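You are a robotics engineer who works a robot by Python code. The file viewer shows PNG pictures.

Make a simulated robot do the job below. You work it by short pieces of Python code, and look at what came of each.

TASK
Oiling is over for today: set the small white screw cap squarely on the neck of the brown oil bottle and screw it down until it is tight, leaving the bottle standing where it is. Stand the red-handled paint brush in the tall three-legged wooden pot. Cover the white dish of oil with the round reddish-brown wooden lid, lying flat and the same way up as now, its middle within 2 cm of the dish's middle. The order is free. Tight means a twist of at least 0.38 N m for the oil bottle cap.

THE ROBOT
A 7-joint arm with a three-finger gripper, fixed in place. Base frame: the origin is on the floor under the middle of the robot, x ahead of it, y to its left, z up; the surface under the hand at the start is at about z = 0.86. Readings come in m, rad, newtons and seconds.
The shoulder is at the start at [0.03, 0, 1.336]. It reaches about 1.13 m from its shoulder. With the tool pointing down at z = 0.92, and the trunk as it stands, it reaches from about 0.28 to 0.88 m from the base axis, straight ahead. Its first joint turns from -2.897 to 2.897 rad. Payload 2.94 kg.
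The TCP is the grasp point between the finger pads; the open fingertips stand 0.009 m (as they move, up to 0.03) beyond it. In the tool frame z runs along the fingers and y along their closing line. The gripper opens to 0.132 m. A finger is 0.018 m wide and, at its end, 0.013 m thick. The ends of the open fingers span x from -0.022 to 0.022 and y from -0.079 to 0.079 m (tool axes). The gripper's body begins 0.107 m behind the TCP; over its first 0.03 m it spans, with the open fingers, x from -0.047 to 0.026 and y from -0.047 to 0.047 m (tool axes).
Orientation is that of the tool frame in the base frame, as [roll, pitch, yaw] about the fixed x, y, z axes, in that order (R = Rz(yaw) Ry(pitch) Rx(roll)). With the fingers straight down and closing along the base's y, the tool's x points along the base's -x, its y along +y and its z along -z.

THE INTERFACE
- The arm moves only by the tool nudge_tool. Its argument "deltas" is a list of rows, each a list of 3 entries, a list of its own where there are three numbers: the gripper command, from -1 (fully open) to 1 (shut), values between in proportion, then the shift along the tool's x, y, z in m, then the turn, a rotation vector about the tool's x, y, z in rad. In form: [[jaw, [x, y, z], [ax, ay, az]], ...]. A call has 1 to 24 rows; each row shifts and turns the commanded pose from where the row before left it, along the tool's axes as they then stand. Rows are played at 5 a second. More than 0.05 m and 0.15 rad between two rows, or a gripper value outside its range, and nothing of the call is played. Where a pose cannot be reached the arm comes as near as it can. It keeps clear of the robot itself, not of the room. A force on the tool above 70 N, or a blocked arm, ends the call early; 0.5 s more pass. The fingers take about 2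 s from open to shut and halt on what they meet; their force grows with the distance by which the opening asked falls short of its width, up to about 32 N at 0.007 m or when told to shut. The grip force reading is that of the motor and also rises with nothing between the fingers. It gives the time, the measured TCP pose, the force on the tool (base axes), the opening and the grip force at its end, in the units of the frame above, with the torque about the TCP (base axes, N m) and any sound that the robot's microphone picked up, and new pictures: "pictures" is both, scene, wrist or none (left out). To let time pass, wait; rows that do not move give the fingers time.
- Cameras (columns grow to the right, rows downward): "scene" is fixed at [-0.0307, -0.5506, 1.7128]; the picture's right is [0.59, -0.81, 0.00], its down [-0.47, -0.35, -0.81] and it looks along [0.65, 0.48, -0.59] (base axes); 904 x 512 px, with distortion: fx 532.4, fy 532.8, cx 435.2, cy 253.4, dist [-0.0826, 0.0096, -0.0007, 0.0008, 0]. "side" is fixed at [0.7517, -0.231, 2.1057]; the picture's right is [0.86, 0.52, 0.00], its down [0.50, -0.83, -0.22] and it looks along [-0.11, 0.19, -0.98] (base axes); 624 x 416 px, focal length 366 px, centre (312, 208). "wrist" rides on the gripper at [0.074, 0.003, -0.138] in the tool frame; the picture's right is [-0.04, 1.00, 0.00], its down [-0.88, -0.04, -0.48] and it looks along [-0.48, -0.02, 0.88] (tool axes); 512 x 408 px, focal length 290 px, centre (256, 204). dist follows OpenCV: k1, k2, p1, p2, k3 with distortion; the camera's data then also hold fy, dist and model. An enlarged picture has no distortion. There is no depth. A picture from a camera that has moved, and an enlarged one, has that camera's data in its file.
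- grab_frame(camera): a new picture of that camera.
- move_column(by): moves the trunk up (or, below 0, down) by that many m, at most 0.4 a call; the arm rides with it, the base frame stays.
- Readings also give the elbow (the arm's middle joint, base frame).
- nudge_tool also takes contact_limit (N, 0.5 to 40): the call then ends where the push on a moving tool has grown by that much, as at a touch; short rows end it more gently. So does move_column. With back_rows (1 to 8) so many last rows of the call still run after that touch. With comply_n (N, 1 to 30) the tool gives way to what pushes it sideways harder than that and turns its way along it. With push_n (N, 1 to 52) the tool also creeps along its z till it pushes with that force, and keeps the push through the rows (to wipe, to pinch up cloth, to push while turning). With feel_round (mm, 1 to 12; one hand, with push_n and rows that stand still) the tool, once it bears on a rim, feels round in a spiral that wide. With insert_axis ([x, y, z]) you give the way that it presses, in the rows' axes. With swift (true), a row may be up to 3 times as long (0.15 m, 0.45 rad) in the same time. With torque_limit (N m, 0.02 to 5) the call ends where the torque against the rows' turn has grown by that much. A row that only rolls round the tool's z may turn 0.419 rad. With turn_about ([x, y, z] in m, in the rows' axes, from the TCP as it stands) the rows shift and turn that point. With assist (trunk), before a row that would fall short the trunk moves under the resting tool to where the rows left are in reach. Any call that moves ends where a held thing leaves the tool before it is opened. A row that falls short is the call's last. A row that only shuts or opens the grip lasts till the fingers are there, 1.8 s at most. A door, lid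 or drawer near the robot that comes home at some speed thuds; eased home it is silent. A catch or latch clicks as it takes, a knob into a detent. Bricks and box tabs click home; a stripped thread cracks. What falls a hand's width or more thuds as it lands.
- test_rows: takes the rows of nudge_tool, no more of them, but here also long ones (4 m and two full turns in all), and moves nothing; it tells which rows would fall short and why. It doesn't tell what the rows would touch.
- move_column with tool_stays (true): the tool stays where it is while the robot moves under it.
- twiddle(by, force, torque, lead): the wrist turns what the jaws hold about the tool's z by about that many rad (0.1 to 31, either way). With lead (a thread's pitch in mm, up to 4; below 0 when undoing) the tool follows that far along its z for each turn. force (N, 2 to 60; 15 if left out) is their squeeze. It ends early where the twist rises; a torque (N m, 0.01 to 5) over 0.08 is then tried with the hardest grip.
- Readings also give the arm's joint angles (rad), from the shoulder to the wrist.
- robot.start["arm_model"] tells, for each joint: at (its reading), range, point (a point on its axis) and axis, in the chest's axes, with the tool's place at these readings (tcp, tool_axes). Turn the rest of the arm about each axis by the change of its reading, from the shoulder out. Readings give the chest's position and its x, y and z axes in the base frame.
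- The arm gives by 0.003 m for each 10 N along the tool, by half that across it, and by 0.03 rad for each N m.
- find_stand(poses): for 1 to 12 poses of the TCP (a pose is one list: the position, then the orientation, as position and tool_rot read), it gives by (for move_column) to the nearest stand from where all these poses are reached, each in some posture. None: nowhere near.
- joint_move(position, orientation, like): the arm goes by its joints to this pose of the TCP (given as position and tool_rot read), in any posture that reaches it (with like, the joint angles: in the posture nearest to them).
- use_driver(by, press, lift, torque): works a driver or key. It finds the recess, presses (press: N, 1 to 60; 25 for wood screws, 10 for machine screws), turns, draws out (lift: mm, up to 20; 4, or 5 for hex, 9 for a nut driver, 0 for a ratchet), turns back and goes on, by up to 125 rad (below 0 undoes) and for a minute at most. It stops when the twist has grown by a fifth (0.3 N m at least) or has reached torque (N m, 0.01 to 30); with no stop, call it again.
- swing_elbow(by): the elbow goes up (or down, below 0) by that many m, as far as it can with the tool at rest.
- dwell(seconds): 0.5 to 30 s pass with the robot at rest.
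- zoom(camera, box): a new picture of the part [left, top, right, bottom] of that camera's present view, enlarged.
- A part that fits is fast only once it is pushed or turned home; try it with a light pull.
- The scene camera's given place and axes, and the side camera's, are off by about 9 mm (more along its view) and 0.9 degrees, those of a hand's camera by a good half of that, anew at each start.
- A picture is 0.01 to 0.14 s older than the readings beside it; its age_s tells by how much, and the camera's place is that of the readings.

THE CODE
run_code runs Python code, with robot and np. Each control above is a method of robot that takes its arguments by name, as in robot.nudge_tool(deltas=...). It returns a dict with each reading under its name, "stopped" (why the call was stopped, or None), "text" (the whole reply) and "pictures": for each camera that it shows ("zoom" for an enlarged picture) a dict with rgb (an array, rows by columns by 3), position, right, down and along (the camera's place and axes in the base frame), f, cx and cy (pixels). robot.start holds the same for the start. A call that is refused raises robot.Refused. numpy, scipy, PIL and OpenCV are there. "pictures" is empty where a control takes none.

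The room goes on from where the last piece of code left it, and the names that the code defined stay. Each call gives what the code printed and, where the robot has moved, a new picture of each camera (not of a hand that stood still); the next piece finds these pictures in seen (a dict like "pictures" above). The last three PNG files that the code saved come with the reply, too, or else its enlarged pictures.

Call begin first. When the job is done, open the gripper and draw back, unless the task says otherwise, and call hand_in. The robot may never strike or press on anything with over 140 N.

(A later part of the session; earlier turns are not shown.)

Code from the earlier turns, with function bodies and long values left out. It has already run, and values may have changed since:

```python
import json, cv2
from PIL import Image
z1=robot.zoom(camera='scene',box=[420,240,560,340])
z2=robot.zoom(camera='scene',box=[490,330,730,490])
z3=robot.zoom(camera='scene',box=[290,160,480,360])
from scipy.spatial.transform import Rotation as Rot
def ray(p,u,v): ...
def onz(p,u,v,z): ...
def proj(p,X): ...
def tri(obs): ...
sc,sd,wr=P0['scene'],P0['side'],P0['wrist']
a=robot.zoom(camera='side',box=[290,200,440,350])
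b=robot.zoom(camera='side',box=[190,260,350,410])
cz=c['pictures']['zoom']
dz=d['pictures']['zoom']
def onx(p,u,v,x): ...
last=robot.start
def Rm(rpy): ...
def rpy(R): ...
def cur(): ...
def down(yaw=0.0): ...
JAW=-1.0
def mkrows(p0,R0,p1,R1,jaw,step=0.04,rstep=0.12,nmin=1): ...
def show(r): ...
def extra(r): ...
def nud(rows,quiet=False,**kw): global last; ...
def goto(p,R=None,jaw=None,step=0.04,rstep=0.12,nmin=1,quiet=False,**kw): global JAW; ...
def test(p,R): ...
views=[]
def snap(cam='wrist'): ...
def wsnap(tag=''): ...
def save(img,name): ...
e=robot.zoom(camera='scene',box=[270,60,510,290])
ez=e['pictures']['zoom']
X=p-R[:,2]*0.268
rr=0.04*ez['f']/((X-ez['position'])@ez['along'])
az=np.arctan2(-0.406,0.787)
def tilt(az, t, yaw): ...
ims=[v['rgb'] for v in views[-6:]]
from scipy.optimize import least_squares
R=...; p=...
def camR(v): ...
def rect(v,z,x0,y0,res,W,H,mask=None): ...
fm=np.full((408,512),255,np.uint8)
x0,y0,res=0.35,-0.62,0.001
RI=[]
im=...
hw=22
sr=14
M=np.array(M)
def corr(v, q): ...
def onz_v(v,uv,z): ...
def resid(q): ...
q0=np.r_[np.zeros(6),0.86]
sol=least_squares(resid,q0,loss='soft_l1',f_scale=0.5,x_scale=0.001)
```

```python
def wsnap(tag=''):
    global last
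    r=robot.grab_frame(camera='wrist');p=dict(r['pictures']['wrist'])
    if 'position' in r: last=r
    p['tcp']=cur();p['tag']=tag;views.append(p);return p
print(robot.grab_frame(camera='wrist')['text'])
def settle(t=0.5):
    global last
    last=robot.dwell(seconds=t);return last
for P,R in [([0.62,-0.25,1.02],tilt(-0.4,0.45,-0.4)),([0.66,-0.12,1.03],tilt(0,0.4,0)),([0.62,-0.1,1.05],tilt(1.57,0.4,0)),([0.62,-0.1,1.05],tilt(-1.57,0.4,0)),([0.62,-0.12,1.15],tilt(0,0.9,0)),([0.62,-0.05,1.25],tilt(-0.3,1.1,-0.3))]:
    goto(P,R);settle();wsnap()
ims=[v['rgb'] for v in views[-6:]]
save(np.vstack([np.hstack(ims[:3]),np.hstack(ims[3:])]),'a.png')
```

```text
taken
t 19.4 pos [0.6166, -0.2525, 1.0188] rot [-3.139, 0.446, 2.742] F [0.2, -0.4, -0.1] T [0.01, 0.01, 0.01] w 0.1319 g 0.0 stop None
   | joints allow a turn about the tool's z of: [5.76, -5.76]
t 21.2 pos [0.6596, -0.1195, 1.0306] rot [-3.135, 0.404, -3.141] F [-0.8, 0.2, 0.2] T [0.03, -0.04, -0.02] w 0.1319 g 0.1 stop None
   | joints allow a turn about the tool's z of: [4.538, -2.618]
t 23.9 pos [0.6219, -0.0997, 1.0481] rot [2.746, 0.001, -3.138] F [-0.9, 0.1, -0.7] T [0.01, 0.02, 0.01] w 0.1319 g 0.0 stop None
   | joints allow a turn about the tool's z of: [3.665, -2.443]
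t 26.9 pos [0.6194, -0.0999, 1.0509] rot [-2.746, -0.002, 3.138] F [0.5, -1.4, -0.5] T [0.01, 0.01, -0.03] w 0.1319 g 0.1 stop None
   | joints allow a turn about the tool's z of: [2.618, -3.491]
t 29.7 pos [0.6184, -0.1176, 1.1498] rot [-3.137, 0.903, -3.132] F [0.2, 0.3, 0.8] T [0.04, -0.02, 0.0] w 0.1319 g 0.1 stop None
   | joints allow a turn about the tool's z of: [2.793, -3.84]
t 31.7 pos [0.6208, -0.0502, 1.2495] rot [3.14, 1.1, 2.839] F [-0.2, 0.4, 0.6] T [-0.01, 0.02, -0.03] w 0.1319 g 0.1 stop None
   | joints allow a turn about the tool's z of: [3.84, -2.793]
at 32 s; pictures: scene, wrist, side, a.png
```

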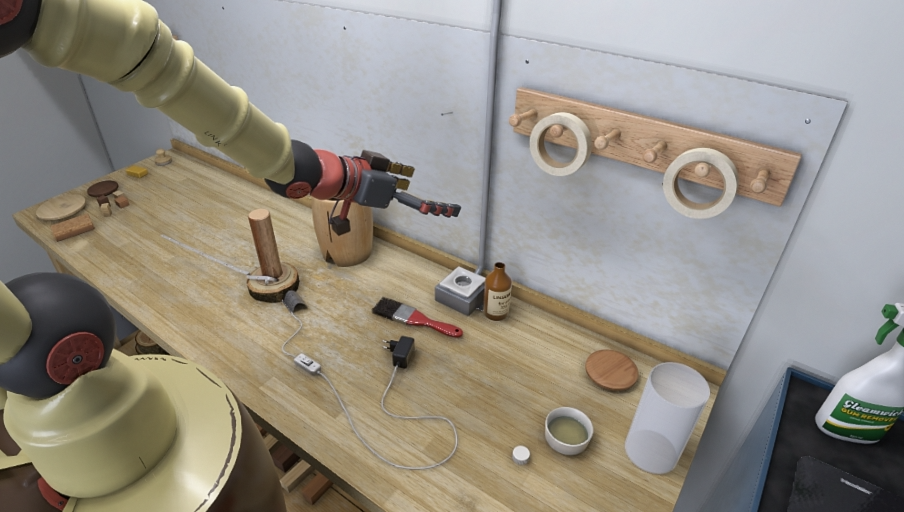

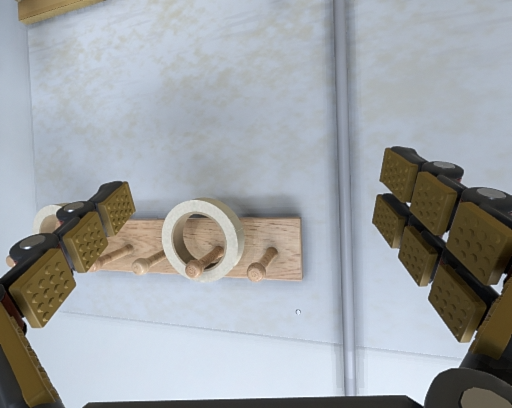

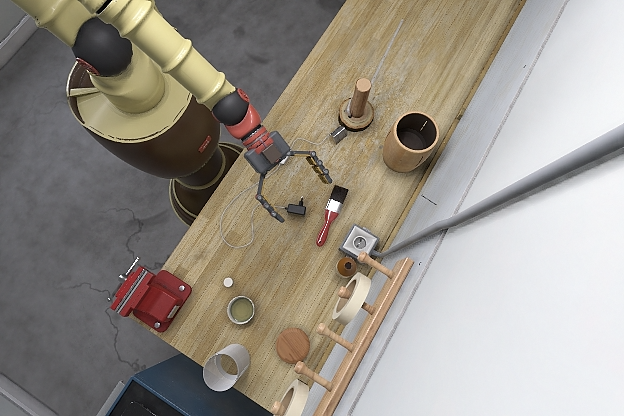

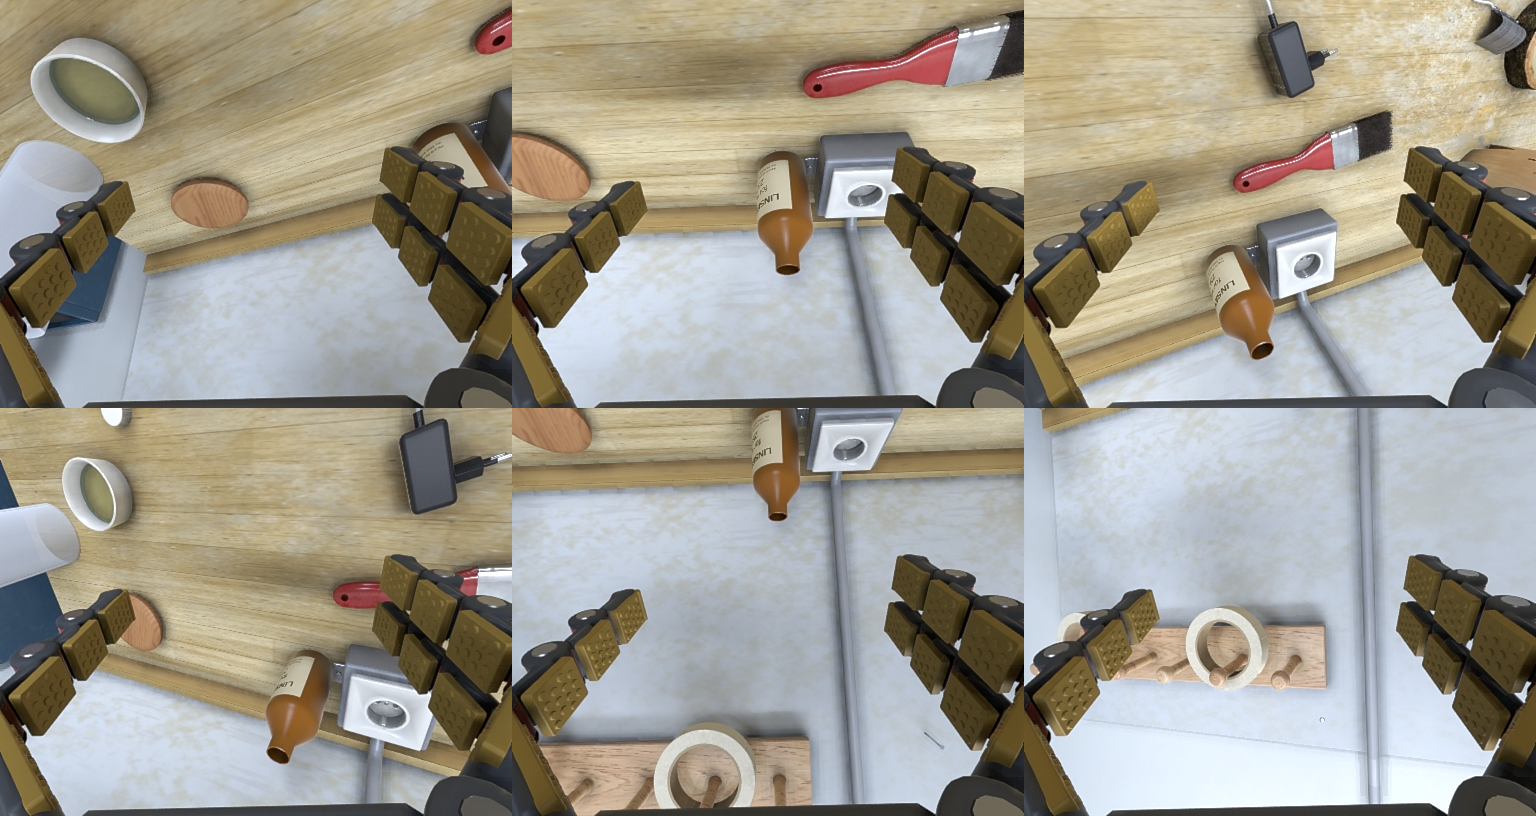

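```python
def prep(v,mask):
    im,m=rect(v,0.86,x0,y0,res,1200,520,mask)
    hsv=cv2.cvtColor(cv2.GaussianBlur(im,(0,0),1.5),cv2.COLOR_RGB2HSV)
    wood=((hsv[...,0]>=16)&(hsv[...,0]<=32)&(hsv[...,1]>25)&(hsv[...,2]>90)&(m>0))
    g=cv2.cvtColor(im,cv2.COLOR_RGB2GRAY).astype(np.float32)
    g=cv2.GaussianBlur(g,(0,0),1.0)-cv2.GaussianBlur(g,(0,0),5)
    return (g,wood,im)
def match(vi,vj,Ri,Rj,sr=14,hw=22,th=0.7):
    gi,mi,_=Ri;gj,mj,_=Rj;out=[]
    for r in range(hw+sr,520-hw-sr,24):
      for c_ in range(hw+sr,1200-hw-sr,24):
        if mi[r-hw-4:r+hw+5,c_-hw-4:c_+hw+5].mean()<0.995 or mj[r-hw-6:r+hw+7,c_-hw-6:c_+hw+7].mean()<0.995: continue
        T=gi[r-hw:r+hw+1,c_-hw:c_+hw+1];S=gj[r-hw-sr:r+hw+sr+1,c_-hw-sr:c_+hw+sr+1]
        cc=cv2.matchTemplate(S,T,cv2.TM_CCOEFF_NORMED);a_,b_=np.unravel_index(cc.argmax(),cc.shape)
        if cc.max()<th or min(a_,b_)==0 or max(a_,b_)==2*sr: continue
        da=0.5*(cc[a_-1,b_]-cc[a_+1,b_])/(cc[a_-1,b_]-2*cc[a_,b_]+cc[a_+1,b_]);db=0.5*(cc[a_,b_-1]-cc[a_,b_+1])/(cc[a_,b_-1]-2*cc[a_,b_]+cc[a_,b_+1])
        Xi=[x0+r*res,y0+c_*res,0.86];Xj=[x0+(r+a_+da-sr)*res,y0+(c_+b_+db-sr)*res,0.86]
        out.append((*proj(vi,Xi),*proj(vj,Xj)))
    return out
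CV=views[:13]
RI=[prep(v,fm) for v in CV]
M=[]
for i in range(len(CV)):
  for j in range(i+1,len(CV)):
    M+=[(i,j,*m) for m in match(CV[i],CV[j],RI[i],RI[j])]
M=np.array(M);print(len(M))
def proj_v(v,X):
    C=(X-v['position'])@camR(v);return np.c_[v['cx']+v['f']*C[:,0]/C[:,2],v['cy']+v['f']*C[:,1]/C[:,2]]
NV=len(CV)
def vset(q): return [corr(v,q[:6]+q[7+6*k:13+6*k]) for k,v in enumerate(CV)]
def resid(q):
    vs=vset(q);A=np.zeros((len(M),3));E=np.zeros((len(M),2))
    for k,v in enumerate(vs):
        s=M[:,0]==k;A[s]=onz_v(v,M[s,2:4],q[6])
    for k,v in enumerate(vs):
        s=M[:,1]==k;E[s]=proj_v(v,A[s])-M[s,4:6]
    E=E.ravel()/0.6;E=np.sign(E)*np.sqrt(2*np.log1p(E**2/2))
    return np.r_[E,q[:3]/0.004,q[3:6]/0.007,(q[7:].reshape(-1,6)/np.array([.0006]*3+[.0015]*3)).ravel()]
q0=np.r_[np.zeros(6),0.86,np.zeros(6*NV)]
sol=least_squares(resid,q0,x_scale=0.001);QH=sol.x[:6];ZT=sol.x[6]
print(sol.x[:7],np.median(abs(sol.fun)));print(sol.x[7:].reshape(-1,6)*1000)
print('sd',np.sqrt(np.diag(np.linalg.inv(sol.jac.T@sol.jac)))[:7])
VS=vset(sol.x)
```

```text
4142
[ 0.0014  0.0022  0.0063 -0.0019  0.0046 -0.0034  0.8619] 0.07509004217026576
[[ 0.0957 -0.1707 -0.6234  0.6064  0.485  -0.778 ]
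 [ 0.0615  0.4101  0.0489  0.0269 -1.3721 -0.4752]
 [-0.3341  0.2081  0.8709 -0.5749 -1.2721  0.3502]
 [-0.4371  0.2707  0.0282 -0.2173  0.3103 -1.147 ]
 [ 0.2122 -0.5547 -0.5974 -0.5544  0.8093  0.4197]
 [ 0.2692  0.0948  0.2334 -0.1098  1.8314 -0.1739]
 [-0.9191 -0.1064  0.3982 -0.1818 -0.1549  0.4281]
 [ 0.3973  1.0268 -0.0124  0.0557  0.3361 -0.3287]
 [ 0.4048 -0.7102 -0.6162  1.7732  0.9302  0.937 ]
 [ 0.0651 -0.1197  0.3689 -1.8916 -1.0074 -0.1728]
 [ 0.0224  0.1047  0.016   1.5761 -0.4029 -0.9691]
 [ 0.067  -0.7882  0.6554  0.4777 -0.4153  1.6758]
 [ 0.1268  0.3843 -0.6295 -1.073   0.1349  0.0775]]
sd [0.0005 0.0006 0.0007 0.0006 0.0007 0.001  0.0009]
at 32 s; pictures: none, as the robot has not moved
```

```python
from scipy.ndimage import map_coordinates
VS=VS+[corr(v,QH) for v in views[13:]]
def circ(c,n=72,a0=0,a1=2*np.pi):
    a=np.linspace(a0,a1,n,endpoint=False);return np.c_[c[0]+c[3]*np.cos(a),c[1]+c[3]*np.sin(a),np.full(n,c[2])]
def crop(v,X,half,S=300,curves=(),pts=()):
    u=proj(v,X);h=half*v['f']/((np.array(X)-v['position'])@v['along']);s=S/(2*h)
    A=np.array([[s,0,S/2-s*u[0]],[0,s,S/2-s*u[1]]])
    im=cv2.warpAffine(v['rgb'],A,(S,S),flags=cv2.INTER_CUBIC)
    for cv_ in curves:
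        for X_ in cv_:
            w=A@np.r_[proj(v,X_),1];cv2.circle(im,(int(round(w[0])),int(round(w[1]))),1,(0,255,0),-1)
    for X_ in pts:
        w=A@np.r_[proj(v,X_),1];cv2.drawMarker(im,(int(round(w[0])),int(round(w[1]))),(255,0,255),cv2.MARKER_CROSS,10,1)
    return im
def grid(ims,n):
    ims=list(ims)
    while len(ims)%n: ims.append(np.zeros_like(ims[0]))
    return np.vstack([np.hstack(ims[i:i+n]) for i in range(0,len(ims),n)])
neck0=tri([(VS[2],147.5,337),(VS[3],258,334),(VS[4],117,318),(VS[5],397,314),(VS[10],276,269),(VS[11],238,350),(VS[12],279,347),(VS[13],266,108)]);print(neck0)
cap0=tri([(VS[5],54,190),(VS[6],158,120),(VS[7],244.5,131)]);print(cap0)
dish0=tri([(VS[6],170,204),(VS[7],199,220),(VS[8],193,92),(VS[9],89,90)]);print(dish0)
lid0=tri([(VS[5],197,326),(VS[6],250,298),(VS[7],215.5,337),(VS[8],224,238),(VS[9],209,204)]);print(lid0)
print('peg1',tri([(VS[14],256,272),(sc,514,121),(sd,363,257)]))
ims=[crop(VS[k],neck0[0],0.03,250,[circ([*neck0[0],0.0115],24)]) for k in (2,3,4,5,10,11)]
ims+=[crop(VS[k],cap0[0],0.03,250,[circ([*cap0[0],0.015],24)]) for k in (5,6,7)]
ims+=[crop(VS[k],dish0[0],0.07,250,[circ([*dish0[0],0.045],36)]) for k in (6,7,8,9)]
ims+=[crop(VS[k],lid0[0],0.07,250,[circ([*lid0[0],0.052],36)]) for k in (5,6,7,8,9)]
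save(grid(ims,6),'a.png')
```

```text
(array([ 0.8054, -0.103 ,  1.0026]), [0.0005, 0.0006, 0.0003, 0.0009, 0.0003, 0.0003, 0.0007, 0.001])
(array([ 0.4996, -0.339 ,  0.8758]), [0.0003, 0.0005, 0.0002])
(array([ 0.5846, -0.3898,  0.8835]), [0.0013, 0.0012, 0.0007, 0.0031])
(array([ 0.7848, -0.3966,  0.8708]), [0.0009, 0.0004, 0.0007, 0.0006, 0.0013])
peg1 (array([ 0.8071, -0.1151,  1.339 ]), [0.003, 0.0017, 0.0016])
at 32 s; pictures: a.png
```

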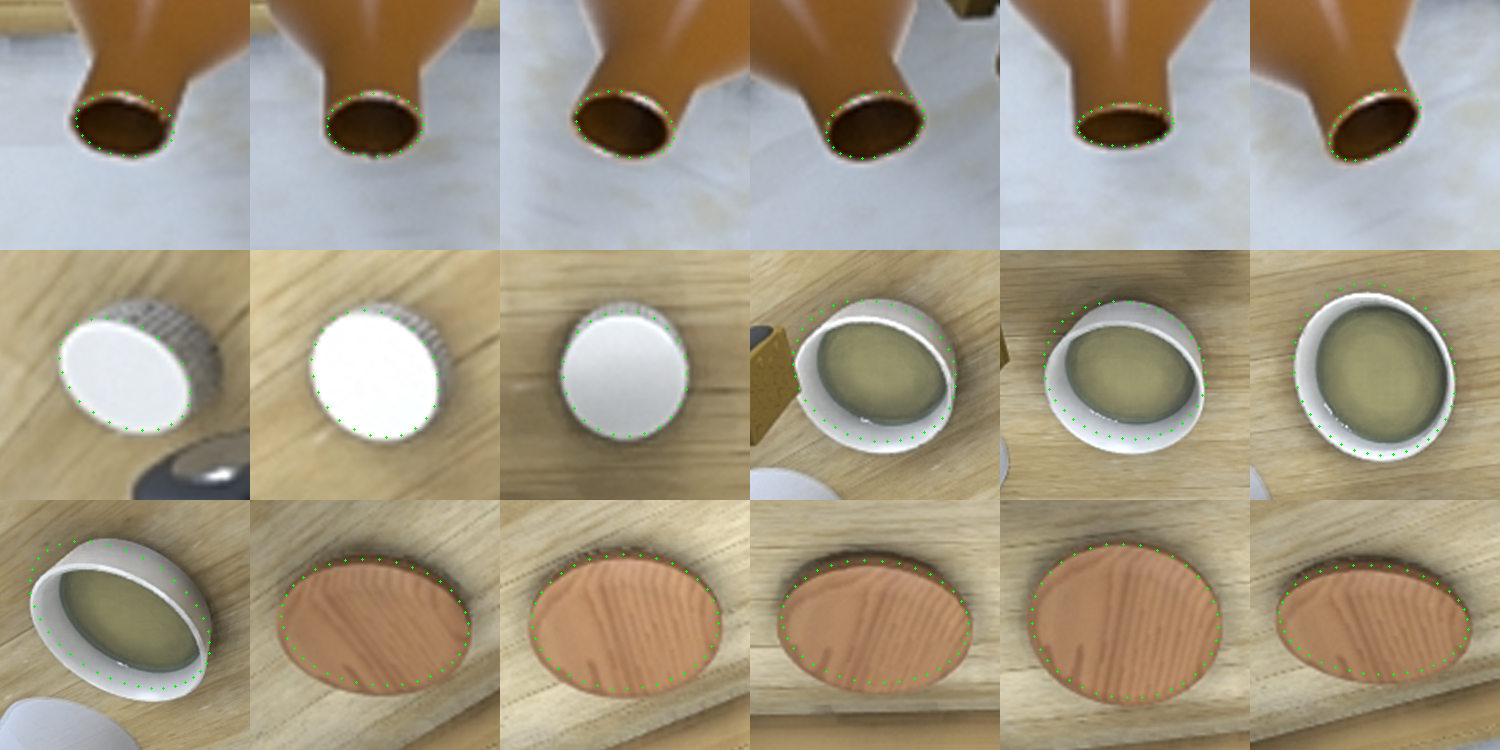

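```python
def proj_g(v,X): return np.array([proj(v,x) for x in X]) if 'dist' in v else proj_v(v,X)
def calfix(cam,pics,pts):
    obs=[]
    for pc in pics:
        Rp=prep(pc,None)
        for k,v in enumerate(VS[:13]):
            if k==0 and False: continue
            for m in match(v,pc,prep(v,fm),Rp,sr=24,th=0.65):
                obs.append((pc,onz(v,m[0],m[1],ZT),np.array(m[2:4]),1.0))
    print(cam,len(obs))
    obs=obs[::max(1,len(obs)//400)]
    obs+=[(pc,np.array(X),np.array(uv),3.0) for pc,X,uv in pts]
    def rs(q):
        cs={id(o[0]):None for o in obs}
        for o in obs:
            if cs[id(o[0])] is None: cs[id(o[0])]=corr(o[0],q)
        E=np.array([(proj(cs[id(pc)],X)-uv)/pc['f']*1500*w for pc,X,uv,w in obs]).ravel()
        return np.r_[np.sign(E)*np.sqrt(2*np.log1p(E**2/2)),q[:3]/0.008,q[3:]/0.012]
    s=least_squares(rs,np.zeros(6),x_scale=0.001,loss='linear')
    print(s.x,np.median(abs(s.fun)),s.fun[-6-2*len(pts):-6])
    return s.x
Z1,Z2,Z3=[z['pictures']['zoom'] for z in (z1,z2,z3)]
A_,B_=a['pictures']['zoom'] if isinstance(a,dict) else None,b['pictures']['zoom'] if isinstance(b,dict) else None
QS=calfix('scene',[sc,Z1,Z2,Z3],[(Z1,neck0[0],(500,129)),(Z2,cap0[0]+[0,0,0.001],(168,378))])
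QD=calfix('side',[sd,A_,B_],[(A_,neck0[0],(265,183)),(B_,cap0[0]+[0,0,0.001],(196,62))])
```

```text
scene 2246
[-0.0051 -0.0024  0.0045  0.0001 -0.0023  0.0044] 0.4109187373872092 [-1.7984 -1.772  -1.9737 -1.7774]
side 2748
[-0.0041 -0.0023  0.0062  0.0038  0.0067 -0.0005] 0.5293055159603175 [ 2.5268 -2.322  -2.333  -2.2718]
at 32 s; pictures: none, as the robot has not moved
```

```python
cS=lambda p:corr(p,QS)
cD=lambda p:corr(p,QD)
cW=lambda p:corr(p,QH)
print(tri([(cS(Z1),500,129),(cD(A_),265,183)]),tri([(cS(Z2),168,378),(cD(B_),196,62)]))
print('dish',tri([(cS(Z2),316,297),(cD(B_),231,139)]),'lid',tri([(cS(Z2),445,122),(cD(B_),376,237.5)]))
for nm,a_,b_ in [('p1',(66,191),(366,41)),('p2',(174,218),(320,124)),('p3',(291,248),(268,210))]:
    print(nm,tri([(cS(cz),*a_),(cD(dz),*b_)]))
NECK=np.array([*neck0[0],0.0115]);CAP=np.array([0.4998,-0.339,0.877,0.015]);DISH=np.array([0.587,-0.389,0.896,0.043]);LID=np.array([0.785,-0.3966,0.876,0.053])
def show_c(c,vs,half,extra_z=()):
    return [crop(v,c[:3],half,250,[circ(c,30)]+[circ([c[0],c[1],z,c[3]],30) for z in extra_z]) for v in vs]
ims=show_c(NECK,[cS(Z1),cD(A_)],0.03)+show_c(CAP,[cS(Z2),cD(B_),VS[7],VS[5]],0.03,[ZT])
ims+=show_c(DISH,[cS(Z2),cD(B_)]+VS[6:10],0.065)+show_c(LID,[cS(Z2),cD(B_)]+VS[6:10],0.07)
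save(grid(ims,6),'a.png')
```

```text
(array([ 0.8044, -0.1047,  1.003 ]), [0.0003, 0.0003]) (array([ 0.501 , -0.3394,  0.8744]), [0.0001, 0.0001])
dish (array([ 0.5877, -0.389 ,  0.8945]), [0.0003, 0.0003]) lid (array([ 0.7864, -0.3969,  0.8721]), [0.0, 0.0])
p1 (array([ 0.8041, -0.1122,  1.3401]), [0.0001, 0.0001])
p2 (array([ 0.8051, -0.1946,  1.3399]), [0.0003, 0.0003])
p3 (array([ 0.8028, -0.2781,  1.3406]), [0.0005, 0.0005])
at 32 s; pictures: a.png
```

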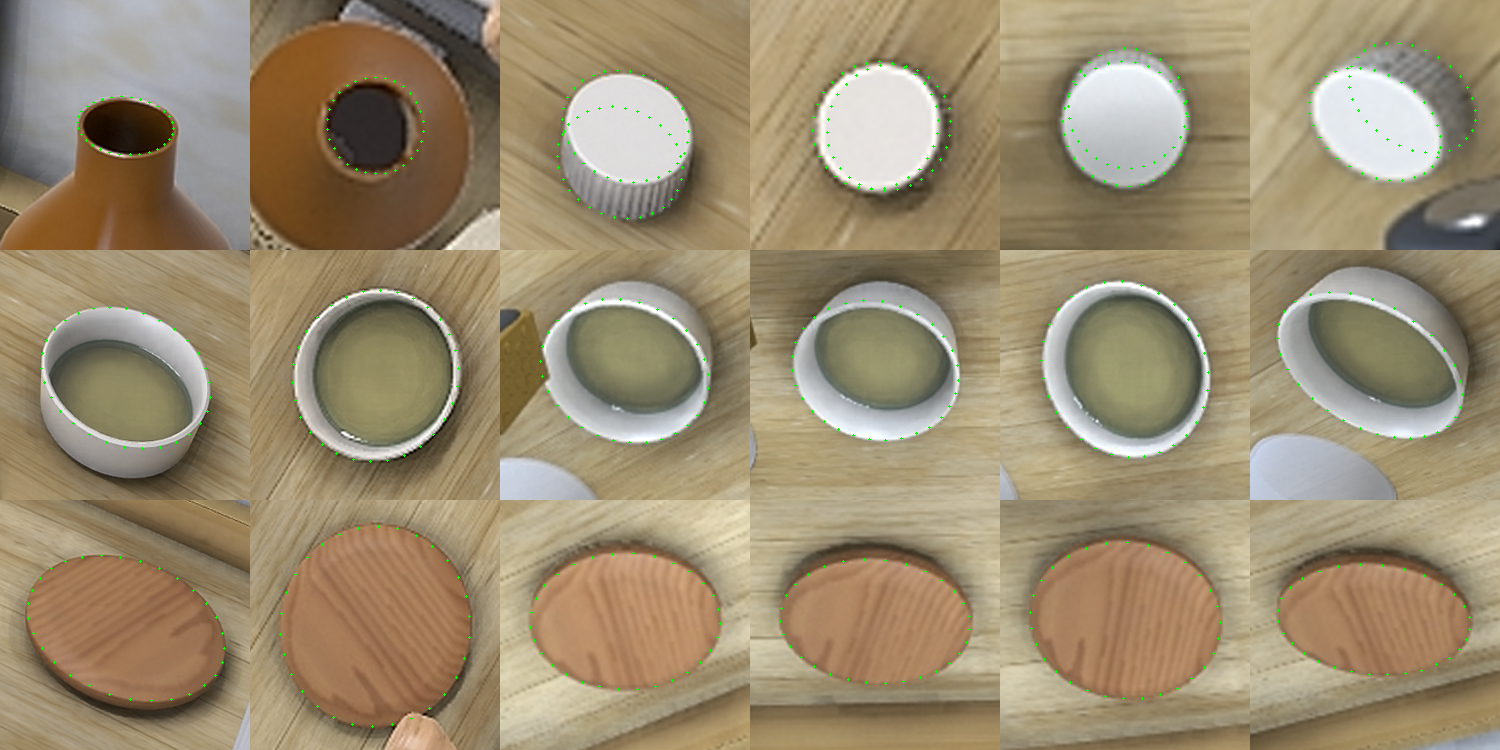

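```python
def zoomat(cam,X,half):
    base={'scene':cS(sc),'side':cD(sd)}.get(cam)
    if cam=='wrist': base=cW(snap('wrist'))
    u=proj(base,X);h=half*base['f']/((np.array(X)-base['position'])@base['along'])
    H,W=base['rgb'].shape[:2]
    box=[max(0,u[0]-h),max(0,u[1]-h),min(W,u[0]+h),min(H,u[1]+h)]
    r=robot.zoom(camera=cam,box=[int(round(x)) for x in box])['pictures']['zoom']
    return corr(r,{'scene':QS,'side':QD,'wrist':QH}[cam])
def jaw(j,n=2,quiet=False):
    global JAW
    JAW=j;return nud([[float(j),[0,0,0],[0,0,0]]]*n,quiet=quiet)
goto([0.52,-0.15,1.12],down(0.63))
ims=[];wims=[]
for j in (-1,-0.6,0,0.3,0.55,1):
    jaw(j,4);settle();p,R=cur();print(last['width'])
    v=zoomat('scene',p-R[:,2]*0.03,0.1)
    ims.append(crop(v,p-R[:,2]*0.03,0.1,500,curves=[[p+R[:,2]*h+R[:,1]*y for h in (0,0.01,0.02,0.03) for y in np.arange(-0.08,0.081,0.01)]]))
    wims.append(snap()['rgb'])
save(grid(ims,3),'a.png');save(grid(wims,3),'b.png')
```

```text
t 35.6 pos [0.5191, -0.1515, 1.1203] rot [-3.139, -0.002, -2.511] F [0.4, -0.5, 0.2] T [-0.05, -0.02, 0.03] w 0.1319 g 0.0 stop None
   | joints allow a turn about the tool's z of: [3.84, -1.92]
t 36.4 pos [0.5187, -0.1514, 1.1205] rot [-3.139, -0.002, -2.511] F [-0.1, -0.9, 0.2] T [-0.02, -0.02, 0.01] w 0.1319 g 0.1 stop None
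   | mean force: [0.02, -0.08, -0.24]
   | joints allow a turn about the tool's z of: [3.84, -1.92]
0.1319
t 38.5 pos [0.519, -0.1508, 1.1206] rot [-3.141, -0.002, -2.511] F [-0.6, 0.1, -0.3] T [0.03, 0.0, 0.01] w 0.1061 g 0.1 stop None
   | mean force: [0.04, 0.1, -0.21]
   | joints allow a turn about the tool's z of: [3.84, -1.92]
0.1061
t 40.8 pos [0.5189, -0.1507, 1.1201] rot [-3.141, -0.004, -2.511] F [0.4, -0.2, -0.3] T [0.01, 0.0, 0.0] w 0.0659 g 0.0 stop None
   | mean force: [0.13, -0.03, -0.23]
   | joints allow a turn about the tool's z of: [3.84, -1.92]
0.0659
t 42.9 pos [0.5187, -0.1505, 1.1205] rot [-3.141, -0.004, -2.511] F [0.0, 0.8, -0.6] T [0.01, 0.01, 0.01] w 0.0458 g 0.0 stop None
   | mean force: [-0.15, -0.05, -0.08]
   | joints allow a turn about the tool's z of: [3.84, -1.92]
0.0458
t 45.0 pos [0.5191, -0.1507, 1.1207] rot [3.14, -0.005, -2.509] F [-0.3, 0.3, 0.4] T [-0.02, 0.0, 0.03] w 0.0303 g 0.0 stop None
   | mean force: [0.03, 0.2, 0.03]
   | joints allow a turn about the tool's z of: [3.84, -1.92]
0.0303
t 47.3 pos [0.5199, -0.151, 1.1206] rot [3.14, -0.005, -2.509] F [0.2, 0.4, -0.8] T [0.0, 0.02, -0.01] w 0.0001 g 26.6 stop None
   | mean force: [-0.09, 0.13, -0.07]
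   | joints allow a turn about the tool's z of: [3.84, -1.92]
0.0001
at 48 s; pictures: scene, wrist, side, a.png, b.png
```

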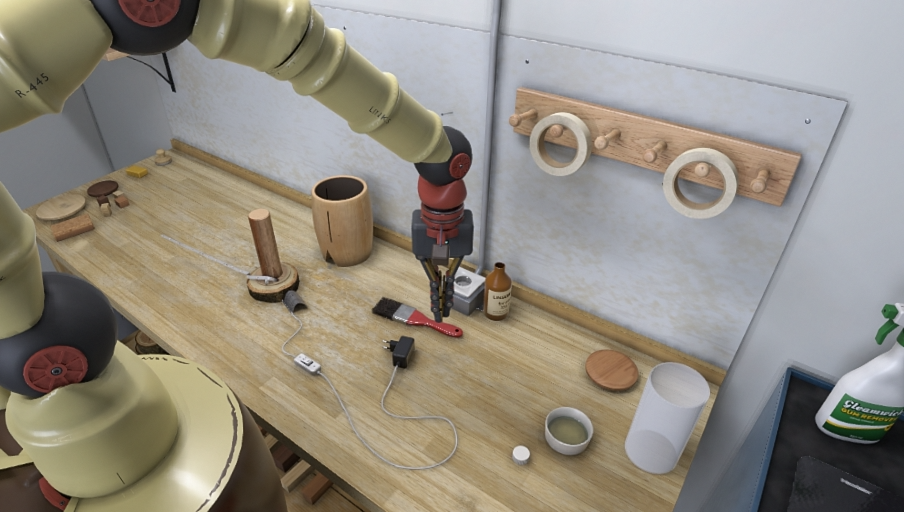

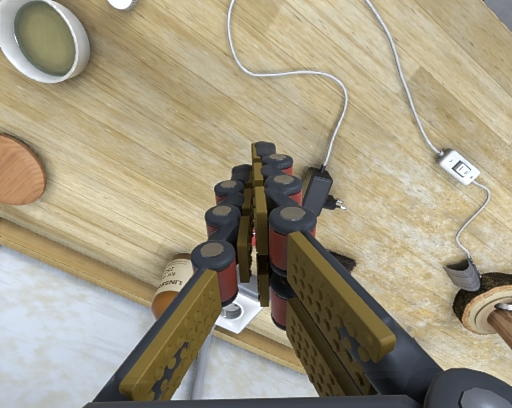

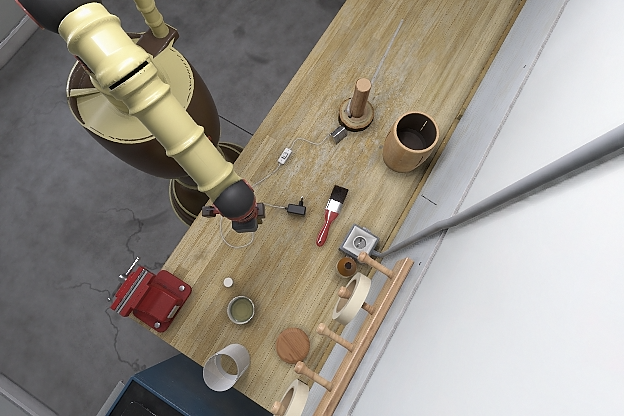

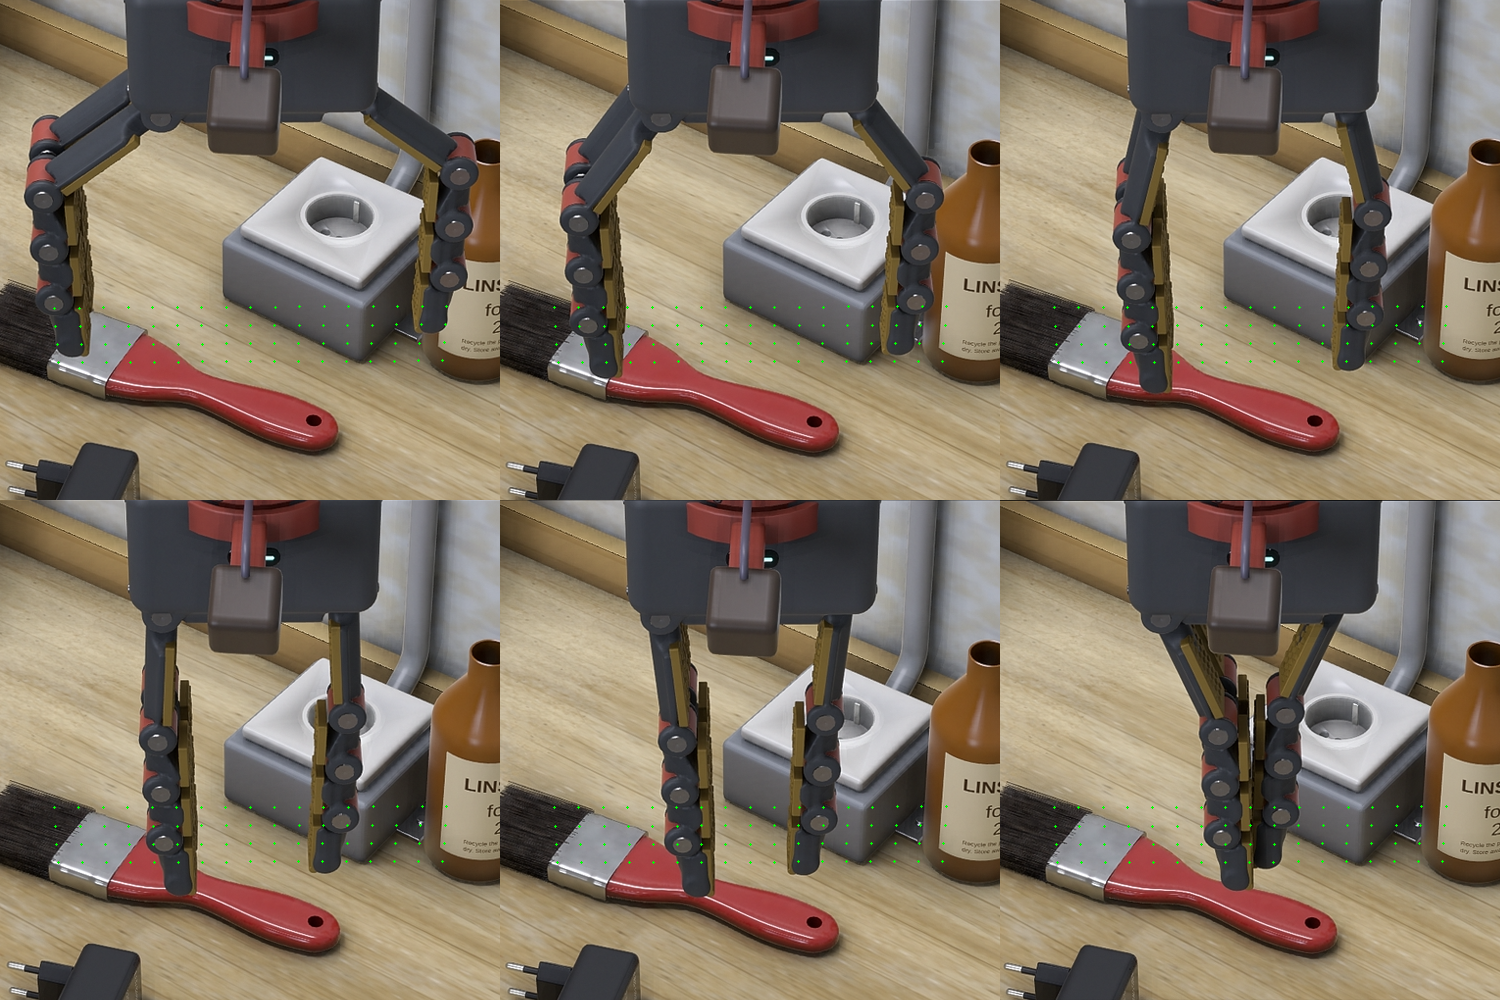

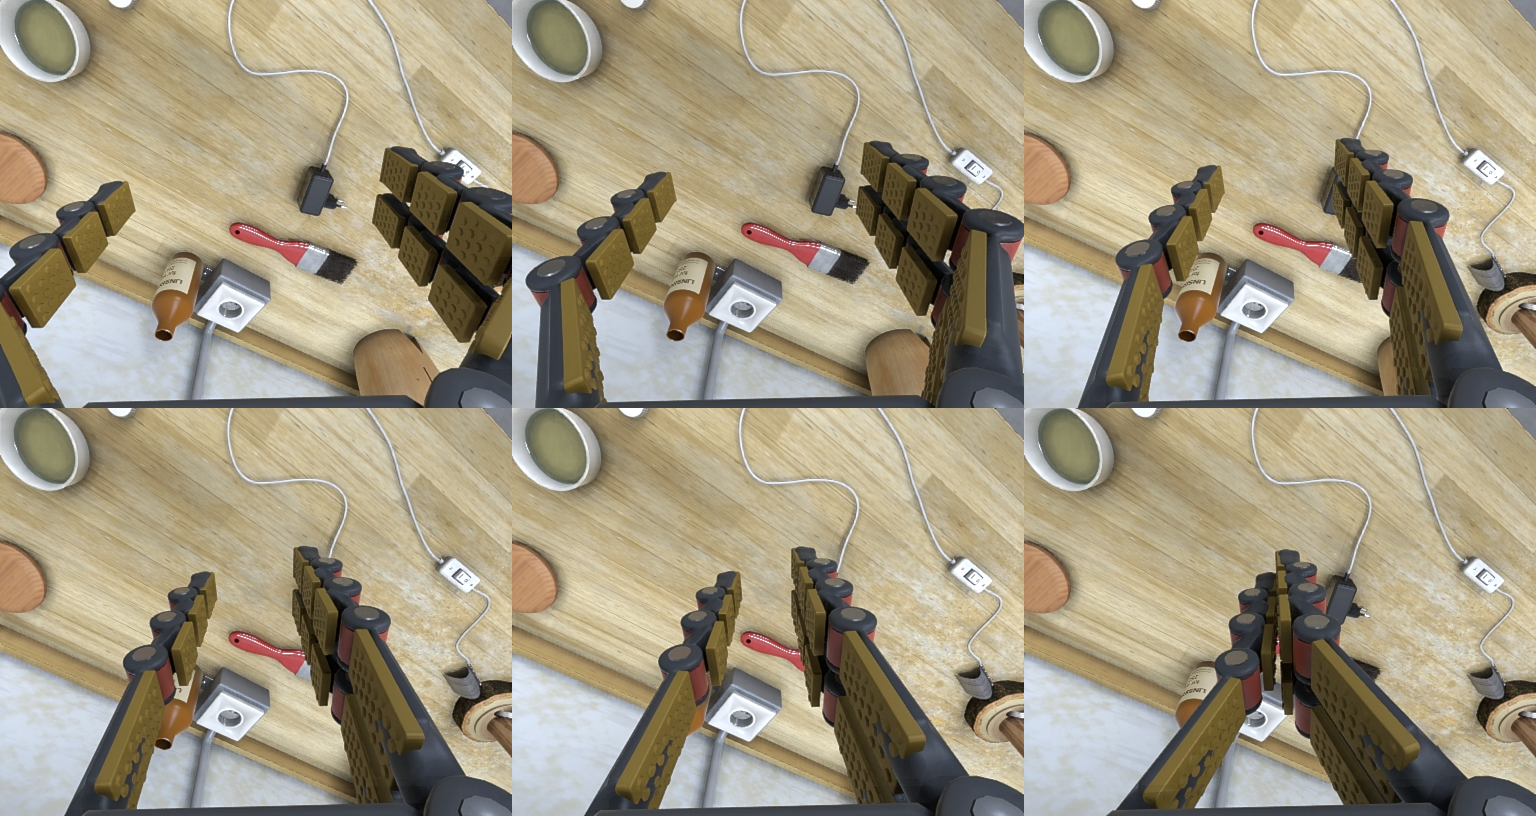

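```python
print('jar top',tri([(cS(Z2),659,173),(cD(B_),177,312)]),'jar bottom',tri([(cS(Z2),573,380),(cD(B_),209,277)]))
print(onz(cS(Z2),565,135,1.045),onz(cS(Z2),755,210,1.045),onz(cD(B_),126,312,1.045),onz(cD(B_),228,312,1.045))
def ext(w): 
    L=0.0566;return 0.030-(L-np.sqrt(L*L-(w/2-0.022)**2))
goto([0.62,-0.23,0.95],down(-0.3),jaw=0.55)
goto([0.62,-0.23,0.905],down(-0.3));settle()
r=goto([0.62,-0.23,0.885],down(-0.3),step=0.001,contact_limit=3)
settle(1);show(last);extra(last)
goto([0.62,-0.23,0.96],down(-0.3))
```

```text
jar top (array([ 0.6518, -0.5305,  1.0436]), [0.0001, 0.0001]) jar bottom (array([ 0.6459, -0.5309,  0.8653]), [0.0008, 0.0008])
[ 0.6474 -0.4826  1.045 ] [ 0.6546 -0.5771  1.045 ] [ 0.6098 -0.5553  1.045 ] [ 0.6941 -0.5047  1.045 ]
t 50.1 pos [0.6183, -0.2316, 0.9518] rot [-3.14, 0.003, 2.839] F [-0.2, 0.1, 0.2] T [0.01, 0.0, 0.01] w 0.0302 g 0.0 stop None
   | joints allow a turn about the tool's z of: [2.967, -2.793]
t 51.1 pos [0.6211, -0.2305, 0.9041] rot [3.134, 0.003, 2.841] F [1.1, -0.6, 0.0] T [0.0, -0.01, -0.02] w 0.0302 g 0.1 stop None
   | joints allow a turn about the tool's z of: [2.967, -2.793]
t 55.6 pos [0.6216, -0.2303, 0.8898] rot [-3.14, -0.004, 2.841] F [-0.4, 0.2, 0.6] T [0.03, 0.01, 0.04] w 0.0302 g 0.1 stop stopped in row 17: the force on the tool changed by as much as was asked; the commanded pose now lies on the row's line, as far along as the tool got
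   | joints allow a turn about the tool's z of: [2.967, -2.793]
   | stopped in row 17: the force on the tool changed by as much as was asked; the commanded pose now lies on the row's line, as far along as the tool got
t 56.6 pos [0.6214, -0.2299, 0.8899] rot [-3.14, -0.004, 2.841] F [-0.4, 0.3, -0.7] T [0.0, -0.01, 0.02] w 0.0302 g 0.0 stop None
   | mean force: [-0.09, 0.05, 0.25]
t 58.0 pos [0.6178, -0.228, 0.962] rot [3.14, 0.002, 2.841] F [-0.1, 0.4, 0.1] T [0.01, 0.01, -0.01] w 0.0302 g 0.0 stop None
   | joints allow a turn about the tool's z of: [2.967, -2.793]
at 58 s; pictures: scene, wrist, side
```

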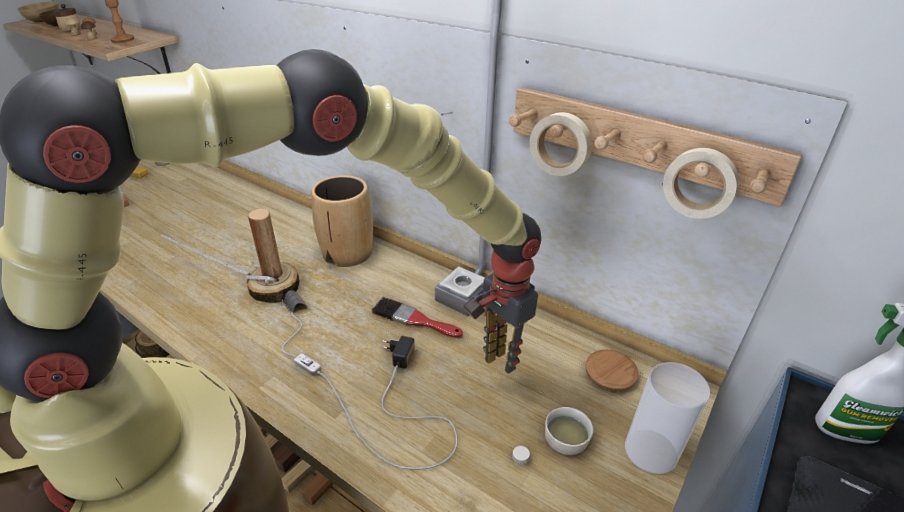

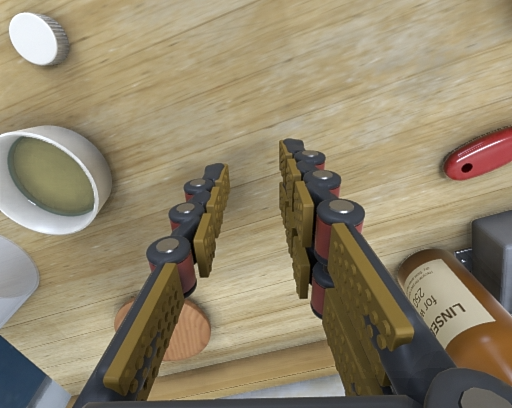

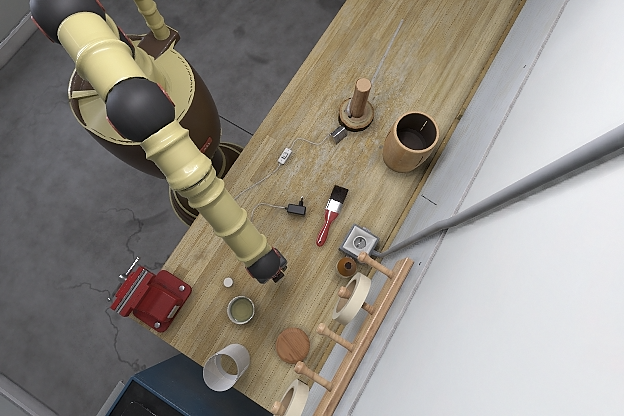

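```python
print('bench edge',onz(cD(sd),258,128,0.86),onz(cD(sd),170,255,0.86),onz(cS(sc),280,432,0.86))
for z in (1.0,1.05,1.1): print('body rim',z,onz(cD(sd),220,130,z),onz(cS(sc),243,430,z))
last=robot.move_column(by=-0.15,tool_stays=True);print(last['text'])
YL=-0.47
for t in (0,0.04,0.08):
    test([0.785,-0.3966,0.885],tilt(YL,t,YL))
```

```text
bench edge [0.2815 0.1748 0.86  ] [ 0.28   -0.3668  0.86  ] [0.2803 0.0525 0.86  ]
body rim 1.0 [0.2327 0.0595 1.    ] [0.1957 0.0049 1.    ]
body rim 1.05 [0.256  0.0463 1.05  ] [ 0.1799 -0.0336  1.05  ]
body rim 1.1 [0.2794 0.0332 1.1   ] [ 0.1641 -0.0721  1.1   ]
t: 62.3
position: [0.6172, -0.2263, 0.9623]
tool_rot: [3.14, 0.0, 2.841]
wrist_force: [0.0, 0.2, 0.4]
wrist_torque: [-0.02, 0.03, 0.0]
width: 0.0302
grasp_force: 0.0
joint angles: [0.372, 0.295, 1.086, 0.939, 0.002, 0.817, -0.073]
elbow: [0.2999, -0.1055, 1.4855]
out of reach, approached as far as the arm can: row 1
trunk travel left (down, up): [-0.334, 0.206]
chest position: [0.007, -0.0015, 1.2691]
chest axes: [[1.0, 0.0, -0.005], [0.0, 1.0, 0.0008], [0.005, -0.0008, 1.0]]
every row is in reach
every row is in reach
every row is in reach
at 62 s; pictures: scene, wrist, side
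```

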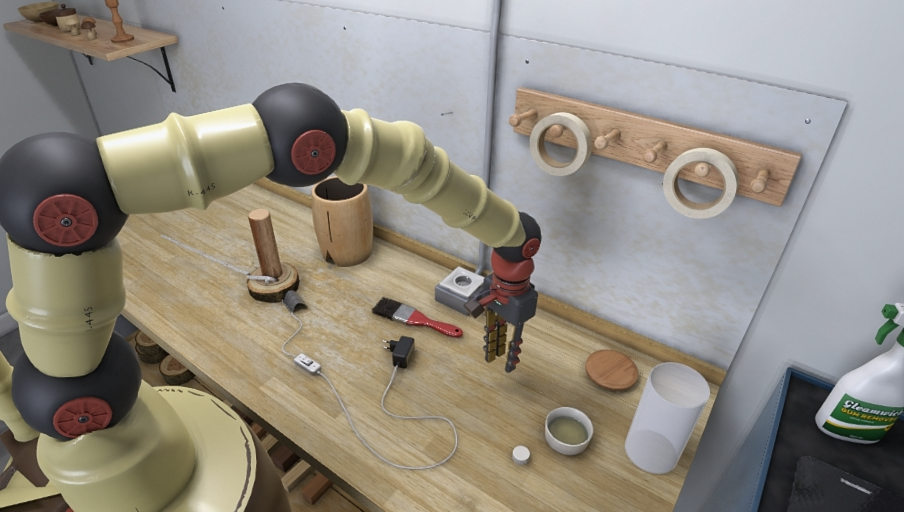

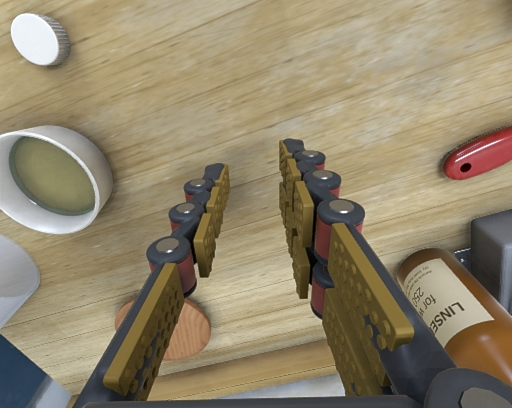

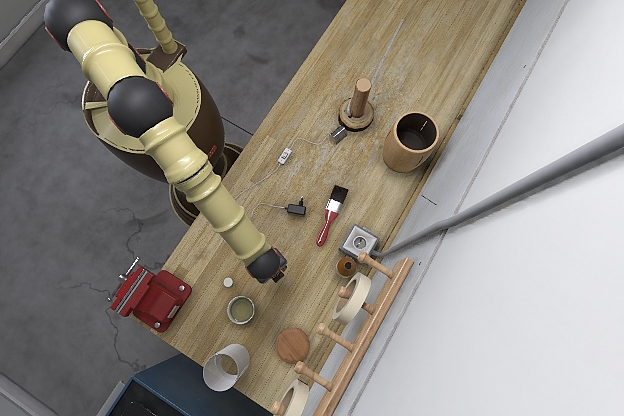

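```python
def fine(p,R,n=2,tol=0.0007,rtol=0.004,quiet=True):
    p=np.array(p,float)
    for i in range(n):
        settle();p0,R0=cur()
        if np.linalg.norm(p-p0)<tol and np.linalg.norm(Rot.from_matrix(R0.T@R).as_rotvec())<rtol: break
        goto(p,R,quiet=quiet)
    else: settle()
    p0,R0=cur();print('fine err',(p0-p)*1000,Rot.from_matrix(R0@R.T).as_rotvec()*1000)
goto([0.70,-0.30,0.93],down(YL),jaw=-1)
last=robot.move_column(by=-0.06,tool_stays=True);print(last['text'])
RL=tilt(YL,0.03,YL)
goto([0.76,-0.37,0.92],RL,step=0.02)
goto([0.785,-0.3966,0.912],RL,step=0.015)
fine([0.785,-0.3966,0.912],RL);print(last['text'])
v=cW(snap());p,R=cur()
save(crop(v,LID[:3],0.11,700,[circ(LID,40)],[[p[0],p[1],LID[2]]]),'a.png')
```

```text
t 64.0 pos [0.7027, -0.2997, 0.9311] rot [-3.14, -0.002, 2.67] F [0.1, 0.2, -0.1] T [0.05, 0.03, 0.0] w 0.1266 g 0.0 stop None
   | joints allow a turn about the tool's z of: [2.967, -2.967]
t: 65.7
position: [0.7025, -0.2998, 0.9308]
tool_rot: [-3.14, 0.0, 2.67]
wrist_force: [0.0, -0.6, -0.4]
wrist_torque: [-0.01, -0.02, -0.03]
width: 0.1315
grasp_force: 0.2
joint angles: [0.421, 0.6, 0.874, 0.634, -0.002, 1.026, 0.049]
elbow: [0.3491, -0.1445, 1.3797]
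trunk travel left (down, up): [-0.274, 0.266]
chest position: [0.008, -0.0014, 1.2145]
chest axes: [[1.0, 0.0, -0.0059], [0.0, 1.0, 0.0015], [0.0059, -0.0015, 1.0]]
t 67.1 pos [0.7613, -0.3705, 0.9205] rot [3.139, 0.024, 2.673] F [-0.5, 0.4, 0.0] T [-0.01, 0.0, -0.03] w 0.1321 g 0.0 stop None
   | joints allow a turn about the tool's z of: [2.967, -2.967]
t 68.9 pos [0.7854, -0.3966, 0.9111] rot [-3.138, 0.033, 2.674] F [-0.5, 0.0, 0.2] T [-0.02, -0.03, 0.01] w 0.1316 g 0.0 stop None
   | joints allow a turn about the tool's z of: [2.967, -2.967]
fine err [-1.  -0.5  1.1] [ 9.0118 -1.2495 -7.3477]
t: 71.9
position: [0.784, -0.3971, 0.9131]
tool_rot: [3.133, 0.027, 2.664]
wrist_force: [-0.2, -0.4, 0.3]
mean force: [0.3, 0.51, -0.1]
wrist_torque: [0.0, 0.02, 0.01]
width: 0.1319
grasp_force: 0.1
joint angles: [0.489, 1.161, 0.405, 0.291, 0.01, 1.25, -0.014]
elbow: [0.4081, -0.2, 1.265]
trunk travel left (down, up): [-0.28, 0.26]
chest position: [0.0085, -0.0026, 1.2154]
chest axes: [[1.0, 0.0, -0.0067], [0.0, 1.0, 0.0023], [0.0067, -0.0023, 1.0]]
at 72 s; pictures: scene, wrist, side, a.png
```

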